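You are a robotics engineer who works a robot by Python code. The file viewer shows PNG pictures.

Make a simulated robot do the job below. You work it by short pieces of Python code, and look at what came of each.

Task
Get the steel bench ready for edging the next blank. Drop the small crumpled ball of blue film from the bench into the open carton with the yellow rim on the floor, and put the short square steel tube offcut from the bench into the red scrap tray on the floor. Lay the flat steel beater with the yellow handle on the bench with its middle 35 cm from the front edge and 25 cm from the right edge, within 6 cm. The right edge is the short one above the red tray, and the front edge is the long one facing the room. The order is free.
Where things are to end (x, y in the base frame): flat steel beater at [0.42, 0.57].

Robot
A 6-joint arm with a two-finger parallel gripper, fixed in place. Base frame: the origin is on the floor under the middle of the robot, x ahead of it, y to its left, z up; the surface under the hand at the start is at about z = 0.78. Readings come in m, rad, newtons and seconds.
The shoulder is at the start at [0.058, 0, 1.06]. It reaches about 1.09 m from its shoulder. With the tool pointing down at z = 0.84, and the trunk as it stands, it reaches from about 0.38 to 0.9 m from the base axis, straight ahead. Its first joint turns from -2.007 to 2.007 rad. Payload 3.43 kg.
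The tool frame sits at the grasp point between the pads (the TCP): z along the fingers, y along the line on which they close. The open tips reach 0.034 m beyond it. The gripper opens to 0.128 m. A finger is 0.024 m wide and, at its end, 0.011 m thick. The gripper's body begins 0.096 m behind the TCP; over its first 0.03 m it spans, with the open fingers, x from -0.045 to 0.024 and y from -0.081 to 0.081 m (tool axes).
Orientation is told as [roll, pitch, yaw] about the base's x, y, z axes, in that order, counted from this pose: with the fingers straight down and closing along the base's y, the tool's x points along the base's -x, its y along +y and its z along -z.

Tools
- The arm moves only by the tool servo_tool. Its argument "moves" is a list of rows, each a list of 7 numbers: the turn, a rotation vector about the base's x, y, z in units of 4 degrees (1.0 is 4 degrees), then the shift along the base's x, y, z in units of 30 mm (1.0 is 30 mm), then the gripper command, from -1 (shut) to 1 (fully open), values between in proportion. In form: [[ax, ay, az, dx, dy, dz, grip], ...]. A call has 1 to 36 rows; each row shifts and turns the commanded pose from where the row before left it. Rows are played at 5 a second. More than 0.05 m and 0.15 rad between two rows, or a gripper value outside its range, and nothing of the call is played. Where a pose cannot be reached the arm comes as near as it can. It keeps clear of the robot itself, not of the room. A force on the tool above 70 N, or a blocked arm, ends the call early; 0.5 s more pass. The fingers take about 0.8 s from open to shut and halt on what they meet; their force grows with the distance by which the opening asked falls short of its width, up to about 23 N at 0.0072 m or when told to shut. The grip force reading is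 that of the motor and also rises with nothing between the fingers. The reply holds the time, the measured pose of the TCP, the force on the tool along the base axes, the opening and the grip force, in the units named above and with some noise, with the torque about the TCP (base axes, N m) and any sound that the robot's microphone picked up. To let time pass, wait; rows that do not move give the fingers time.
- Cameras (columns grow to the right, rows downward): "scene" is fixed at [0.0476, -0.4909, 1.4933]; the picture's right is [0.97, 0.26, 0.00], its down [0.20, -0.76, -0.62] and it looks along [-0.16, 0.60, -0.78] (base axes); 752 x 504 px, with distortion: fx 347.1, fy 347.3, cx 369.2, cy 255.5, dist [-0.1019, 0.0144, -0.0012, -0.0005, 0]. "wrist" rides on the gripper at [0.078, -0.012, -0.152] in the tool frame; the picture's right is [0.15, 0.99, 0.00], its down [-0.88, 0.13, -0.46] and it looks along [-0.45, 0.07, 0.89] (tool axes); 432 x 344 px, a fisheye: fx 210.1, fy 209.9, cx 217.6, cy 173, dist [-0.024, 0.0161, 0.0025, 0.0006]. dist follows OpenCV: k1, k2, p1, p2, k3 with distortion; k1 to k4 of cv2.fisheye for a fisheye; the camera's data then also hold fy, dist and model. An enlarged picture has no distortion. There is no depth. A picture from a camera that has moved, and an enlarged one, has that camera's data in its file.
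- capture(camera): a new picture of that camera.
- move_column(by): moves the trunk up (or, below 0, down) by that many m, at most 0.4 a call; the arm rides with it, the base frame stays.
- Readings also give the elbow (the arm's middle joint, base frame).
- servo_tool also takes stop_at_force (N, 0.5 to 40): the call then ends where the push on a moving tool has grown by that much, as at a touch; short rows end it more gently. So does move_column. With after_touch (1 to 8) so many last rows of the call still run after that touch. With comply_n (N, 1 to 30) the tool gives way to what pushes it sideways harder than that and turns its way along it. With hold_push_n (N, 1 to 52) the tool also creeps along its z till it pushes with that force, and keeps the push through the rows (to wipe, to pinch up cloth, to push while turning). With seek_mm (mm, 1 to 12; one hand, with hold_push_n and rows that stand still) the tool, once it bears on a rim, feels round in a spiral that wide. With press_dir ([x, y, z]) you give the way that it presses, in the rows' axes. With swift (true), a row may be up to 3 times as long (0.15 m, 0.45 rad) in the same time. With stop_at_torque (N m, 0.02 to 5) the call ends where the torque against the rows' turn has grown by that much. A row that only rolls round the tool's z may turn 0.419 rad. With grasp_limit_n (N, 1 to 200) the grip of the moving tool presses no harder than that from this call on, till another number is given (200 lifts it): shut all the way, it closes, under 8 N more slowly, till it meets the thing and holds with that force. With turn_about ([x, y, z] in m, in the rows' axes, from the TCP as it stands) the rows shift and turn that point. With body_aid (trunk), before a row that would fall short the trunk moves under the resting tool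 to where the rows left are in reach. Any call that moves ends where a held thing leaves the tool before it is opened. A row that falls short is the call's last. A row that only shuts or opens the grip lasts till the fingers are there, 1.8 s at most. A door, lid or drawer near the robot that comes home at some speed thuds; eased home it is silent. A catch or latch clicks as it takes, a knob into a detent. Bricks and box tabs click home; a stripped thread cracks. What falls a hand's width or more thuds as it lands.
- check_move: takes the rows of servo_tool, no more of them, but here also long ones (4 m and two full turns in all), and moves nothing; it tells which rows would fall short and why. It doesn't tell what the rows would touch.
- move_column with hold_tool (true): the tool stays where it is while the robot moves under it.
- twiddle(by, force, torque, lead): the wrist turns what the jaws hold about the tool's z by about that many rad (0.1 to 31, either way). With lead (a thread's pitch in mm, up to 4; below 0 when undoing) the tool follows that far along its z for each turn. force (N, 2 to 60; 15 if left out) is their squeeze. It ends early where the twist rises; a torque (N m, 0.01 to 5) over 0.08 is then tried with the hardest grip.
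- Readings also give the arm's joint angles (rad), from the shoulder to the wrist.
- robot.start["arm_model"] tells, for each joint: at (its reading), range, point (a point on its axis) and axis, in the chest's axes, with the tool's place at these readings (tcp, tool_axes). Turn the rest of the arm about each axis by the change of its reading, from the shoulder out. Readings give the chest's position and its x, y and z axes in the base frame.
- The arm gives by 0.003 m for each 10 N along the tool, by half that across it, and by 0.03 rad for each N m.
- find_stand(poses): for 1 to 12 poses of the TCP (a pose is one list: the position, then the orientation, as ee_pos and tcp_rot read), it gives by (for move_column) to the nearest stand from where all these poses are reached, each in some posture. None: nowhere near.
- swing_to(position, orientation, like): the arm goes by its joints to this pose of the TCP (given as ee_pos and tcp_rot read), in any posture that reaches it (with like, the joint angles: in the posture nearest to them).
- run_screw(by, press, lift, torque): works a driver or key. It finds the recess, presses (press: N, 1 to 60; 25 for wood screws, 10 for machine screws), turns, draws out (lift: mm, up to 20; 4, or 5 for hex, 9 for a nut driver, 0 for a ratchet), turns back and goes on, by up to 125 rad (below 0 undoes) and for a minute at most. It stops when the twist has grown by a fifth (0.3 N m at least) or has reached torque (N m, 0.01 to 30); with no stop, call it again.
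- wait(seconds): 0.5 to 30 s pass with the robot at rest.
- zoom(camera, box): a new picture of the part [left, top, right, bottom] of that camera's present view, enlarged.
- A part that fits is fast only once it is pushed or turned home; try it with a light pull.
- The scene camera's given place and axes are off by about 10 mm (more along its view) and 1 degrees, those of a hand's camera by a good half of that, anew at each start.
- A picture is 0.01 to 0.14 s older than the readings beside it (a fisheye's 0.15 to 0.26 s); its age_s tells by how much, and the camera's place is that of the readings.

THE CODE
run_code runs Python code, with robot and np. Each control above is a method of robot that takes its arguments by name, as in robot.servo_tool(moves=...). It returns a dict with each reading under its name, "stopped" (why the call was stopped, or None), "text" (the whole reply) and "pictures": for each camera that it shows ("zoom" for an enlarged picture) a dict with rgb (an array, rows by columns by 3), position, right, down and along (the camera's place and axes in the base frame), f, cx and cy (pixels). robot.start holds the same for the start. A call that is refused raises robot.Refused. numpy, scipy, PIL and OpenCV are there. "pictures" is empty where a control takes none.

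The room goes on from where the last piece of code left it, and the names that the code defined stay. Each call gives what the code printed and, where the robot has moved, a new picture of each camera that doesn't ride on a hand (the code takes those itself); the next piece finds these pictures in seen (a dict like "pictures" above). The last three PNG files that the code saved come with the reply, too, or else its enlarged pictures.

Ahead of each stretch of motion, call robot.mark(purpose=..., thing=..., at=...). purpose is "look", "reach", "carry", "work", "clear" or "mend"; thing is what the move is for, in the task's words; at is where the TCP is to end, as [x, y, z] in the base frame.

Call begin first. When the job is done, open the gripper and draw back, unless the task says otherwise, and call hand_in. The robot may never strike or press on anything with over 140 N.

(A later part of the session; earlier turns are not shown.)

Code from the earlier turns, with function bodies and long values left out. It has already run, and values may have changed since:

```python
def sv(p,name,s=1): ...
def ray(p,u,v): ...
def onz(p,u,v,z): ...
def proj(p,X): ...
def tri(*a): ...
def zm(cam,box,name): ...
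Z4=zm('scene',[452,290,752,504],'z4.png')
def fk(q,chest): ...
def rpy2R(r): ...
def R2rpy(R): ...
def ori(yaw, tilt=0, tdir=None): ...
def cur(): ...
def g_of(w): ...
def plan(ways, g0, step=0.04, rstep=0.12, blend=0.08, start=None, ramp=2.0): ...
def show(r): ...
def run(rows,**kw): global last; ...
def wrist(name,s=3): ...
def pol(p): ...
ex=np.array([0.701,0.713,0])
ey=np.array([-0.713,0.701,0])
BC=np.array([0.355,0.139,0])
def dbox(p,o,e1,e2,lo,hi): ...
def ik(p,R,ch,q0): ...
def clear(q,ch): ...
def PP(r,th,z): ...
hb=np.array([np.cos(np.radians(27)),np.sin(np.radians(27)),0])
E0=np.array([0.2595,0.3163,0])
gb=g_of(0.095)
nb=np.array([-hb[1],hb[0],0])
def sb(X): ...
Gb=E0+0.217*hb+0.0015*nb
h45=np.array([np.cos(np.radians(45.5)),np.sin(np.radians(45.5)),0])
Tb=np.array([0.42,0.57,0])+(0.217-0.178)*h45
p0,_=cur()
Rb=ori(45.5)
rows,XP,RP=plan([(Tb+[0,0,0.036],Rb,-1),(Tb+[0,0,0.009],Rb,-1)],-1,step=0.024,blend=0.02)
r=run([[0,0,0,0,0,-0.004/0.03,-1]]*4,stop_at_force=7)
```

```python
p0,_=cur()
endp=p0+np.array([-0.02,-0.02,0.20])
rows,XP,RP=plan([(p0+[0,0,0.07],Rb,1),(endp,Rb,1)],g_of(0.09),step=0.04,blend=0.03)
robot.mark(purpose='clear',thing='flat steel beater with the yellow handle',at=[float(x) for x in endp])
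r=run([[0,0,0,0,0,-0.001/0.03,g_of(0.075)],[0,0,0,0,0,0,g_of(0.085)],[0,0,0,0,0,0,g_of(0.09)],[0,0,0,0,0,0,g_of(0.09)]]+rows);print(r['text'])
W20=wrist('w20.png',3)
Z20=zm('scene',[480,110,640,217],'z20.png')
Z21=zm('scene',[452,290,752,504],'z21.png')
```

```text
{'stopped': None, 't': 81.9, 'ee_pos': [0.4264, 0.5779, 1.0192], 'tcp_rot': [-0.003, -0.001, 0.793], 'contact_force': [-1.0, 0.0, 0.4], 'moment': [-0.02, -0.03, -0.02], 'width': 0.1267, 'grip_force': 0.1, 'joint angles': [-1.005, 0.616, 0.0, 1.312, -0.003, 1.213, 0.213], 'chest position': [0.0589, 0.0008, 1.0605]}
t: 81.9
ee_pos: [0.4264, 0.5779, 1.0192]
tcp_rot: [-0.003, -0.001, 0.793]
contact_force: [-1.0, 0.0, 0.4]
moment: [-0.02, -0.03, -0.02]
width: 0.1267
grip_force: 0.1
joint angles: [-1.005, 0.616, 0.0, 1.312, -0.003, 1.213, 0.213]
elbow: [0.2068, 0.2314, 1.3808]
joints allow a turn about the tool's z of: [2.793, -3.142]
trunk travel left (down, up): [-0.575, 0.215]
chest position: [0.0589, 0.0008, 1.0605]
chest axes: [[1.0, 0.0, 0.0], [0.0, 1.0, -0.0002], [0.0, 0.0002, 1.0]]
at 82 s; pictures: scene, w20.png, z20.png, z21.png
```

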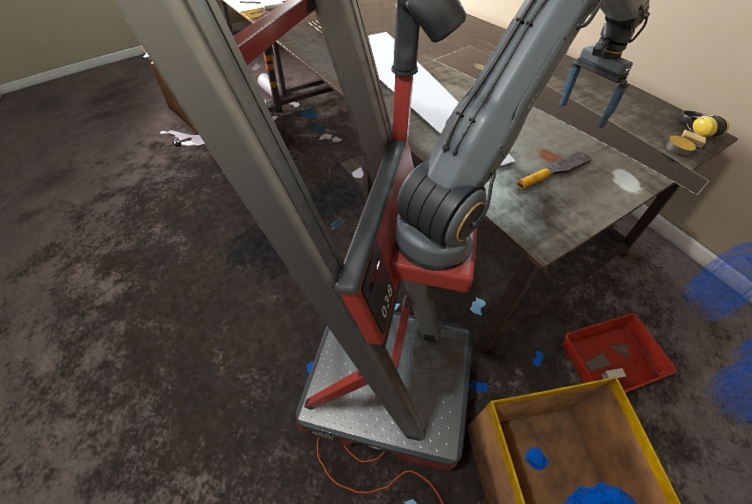

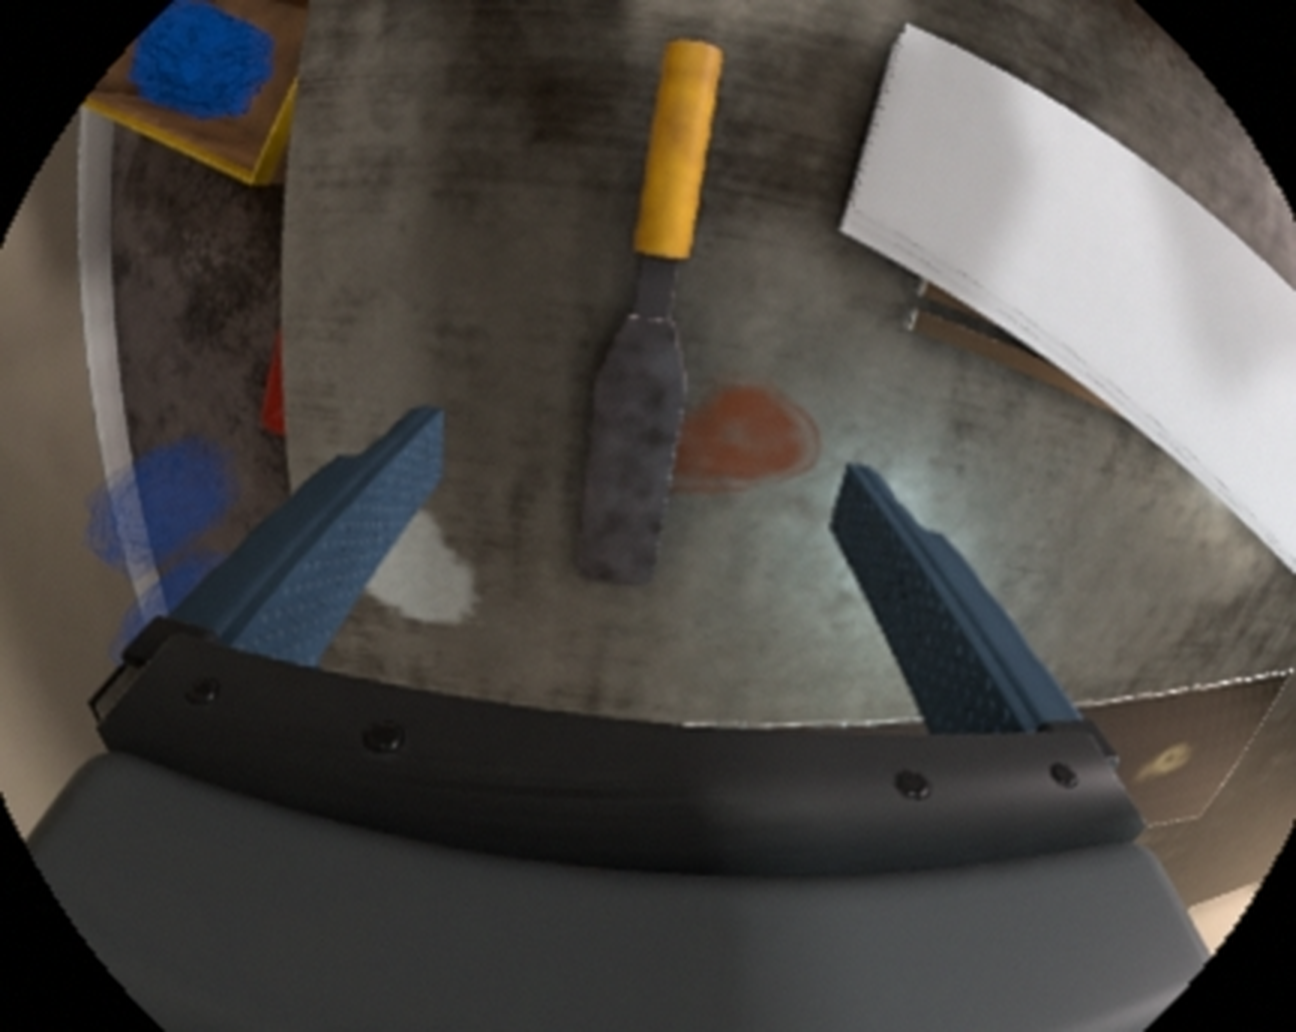

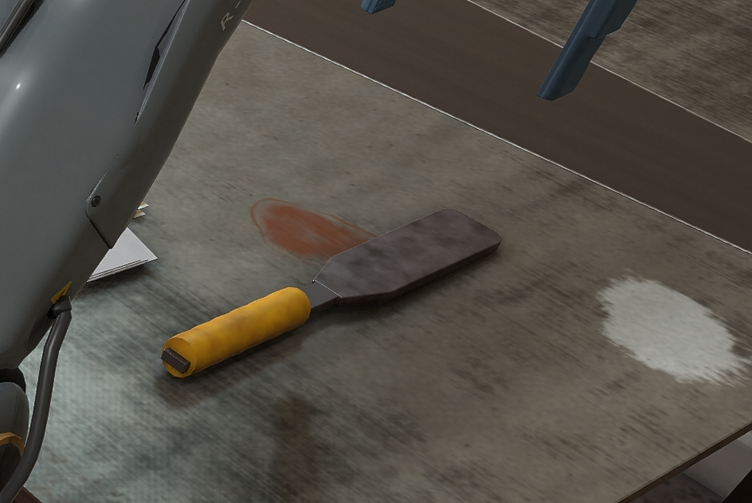

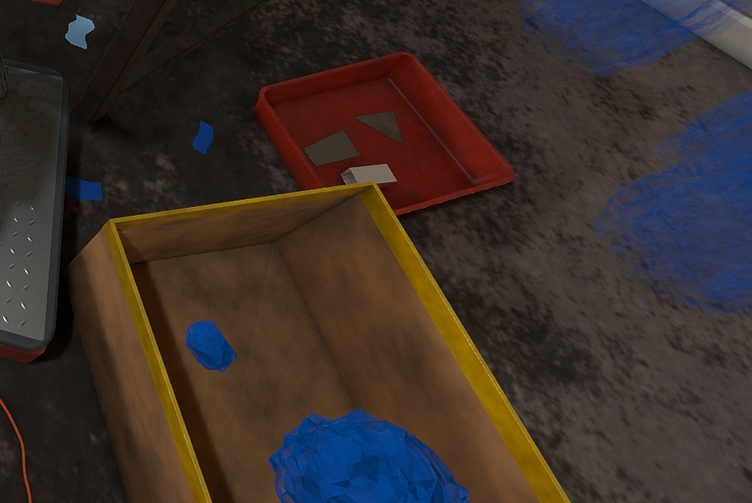

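```python
a,e1=tri((Z20,174,359),(W20,693/3,40/3));b,e2=tri((Z20,480,222),(W20,613/3,583/3))
m=(a+b)/2;print(a,b,e1,e2,'middle',m,'from front',(m-BC)@ex,'from right',(m-BC)@ey)
print('sheet corner',tri((Z20,157,258),(W20,841/3,231/3)))
def rim(z):
    r=z['rgb'].astype(int);m=(r[...,0]>100)&(r[...,1]>0.7*r[...,0])&(r[...,2]<0.3*r[...,0]);ys,xs=np.nonzero(m);i=np.argmax(xs-2.5*ys);j=np.argmin(xs+ys);return xs[i],ys[i],xs[j],ys[j]
print(rim(Z4),rim(Z21))
```

```text
[0.2936 0.4372 0.8013] [0.5457 0.6961 0.7935] [0.0024, 0.0024] [0.0029, 0.0029] middle [0.4197 0.5667 0.7974] from front 0.3502642052147891 from right 0.2536666869401617
sheet corner (array([0.2861, 0.5822, 0.7881]), [0.002, 0.002])
(np.int64(372), np.int64(181), np.int64(109), np.int64(220)) (np.int64(374), np.int64(182), np.int64(109), np.int64(220))
at 82 s; pictures: none, as the robot has not moved
```

Request:
hand_in()

```text
Handed in.
```

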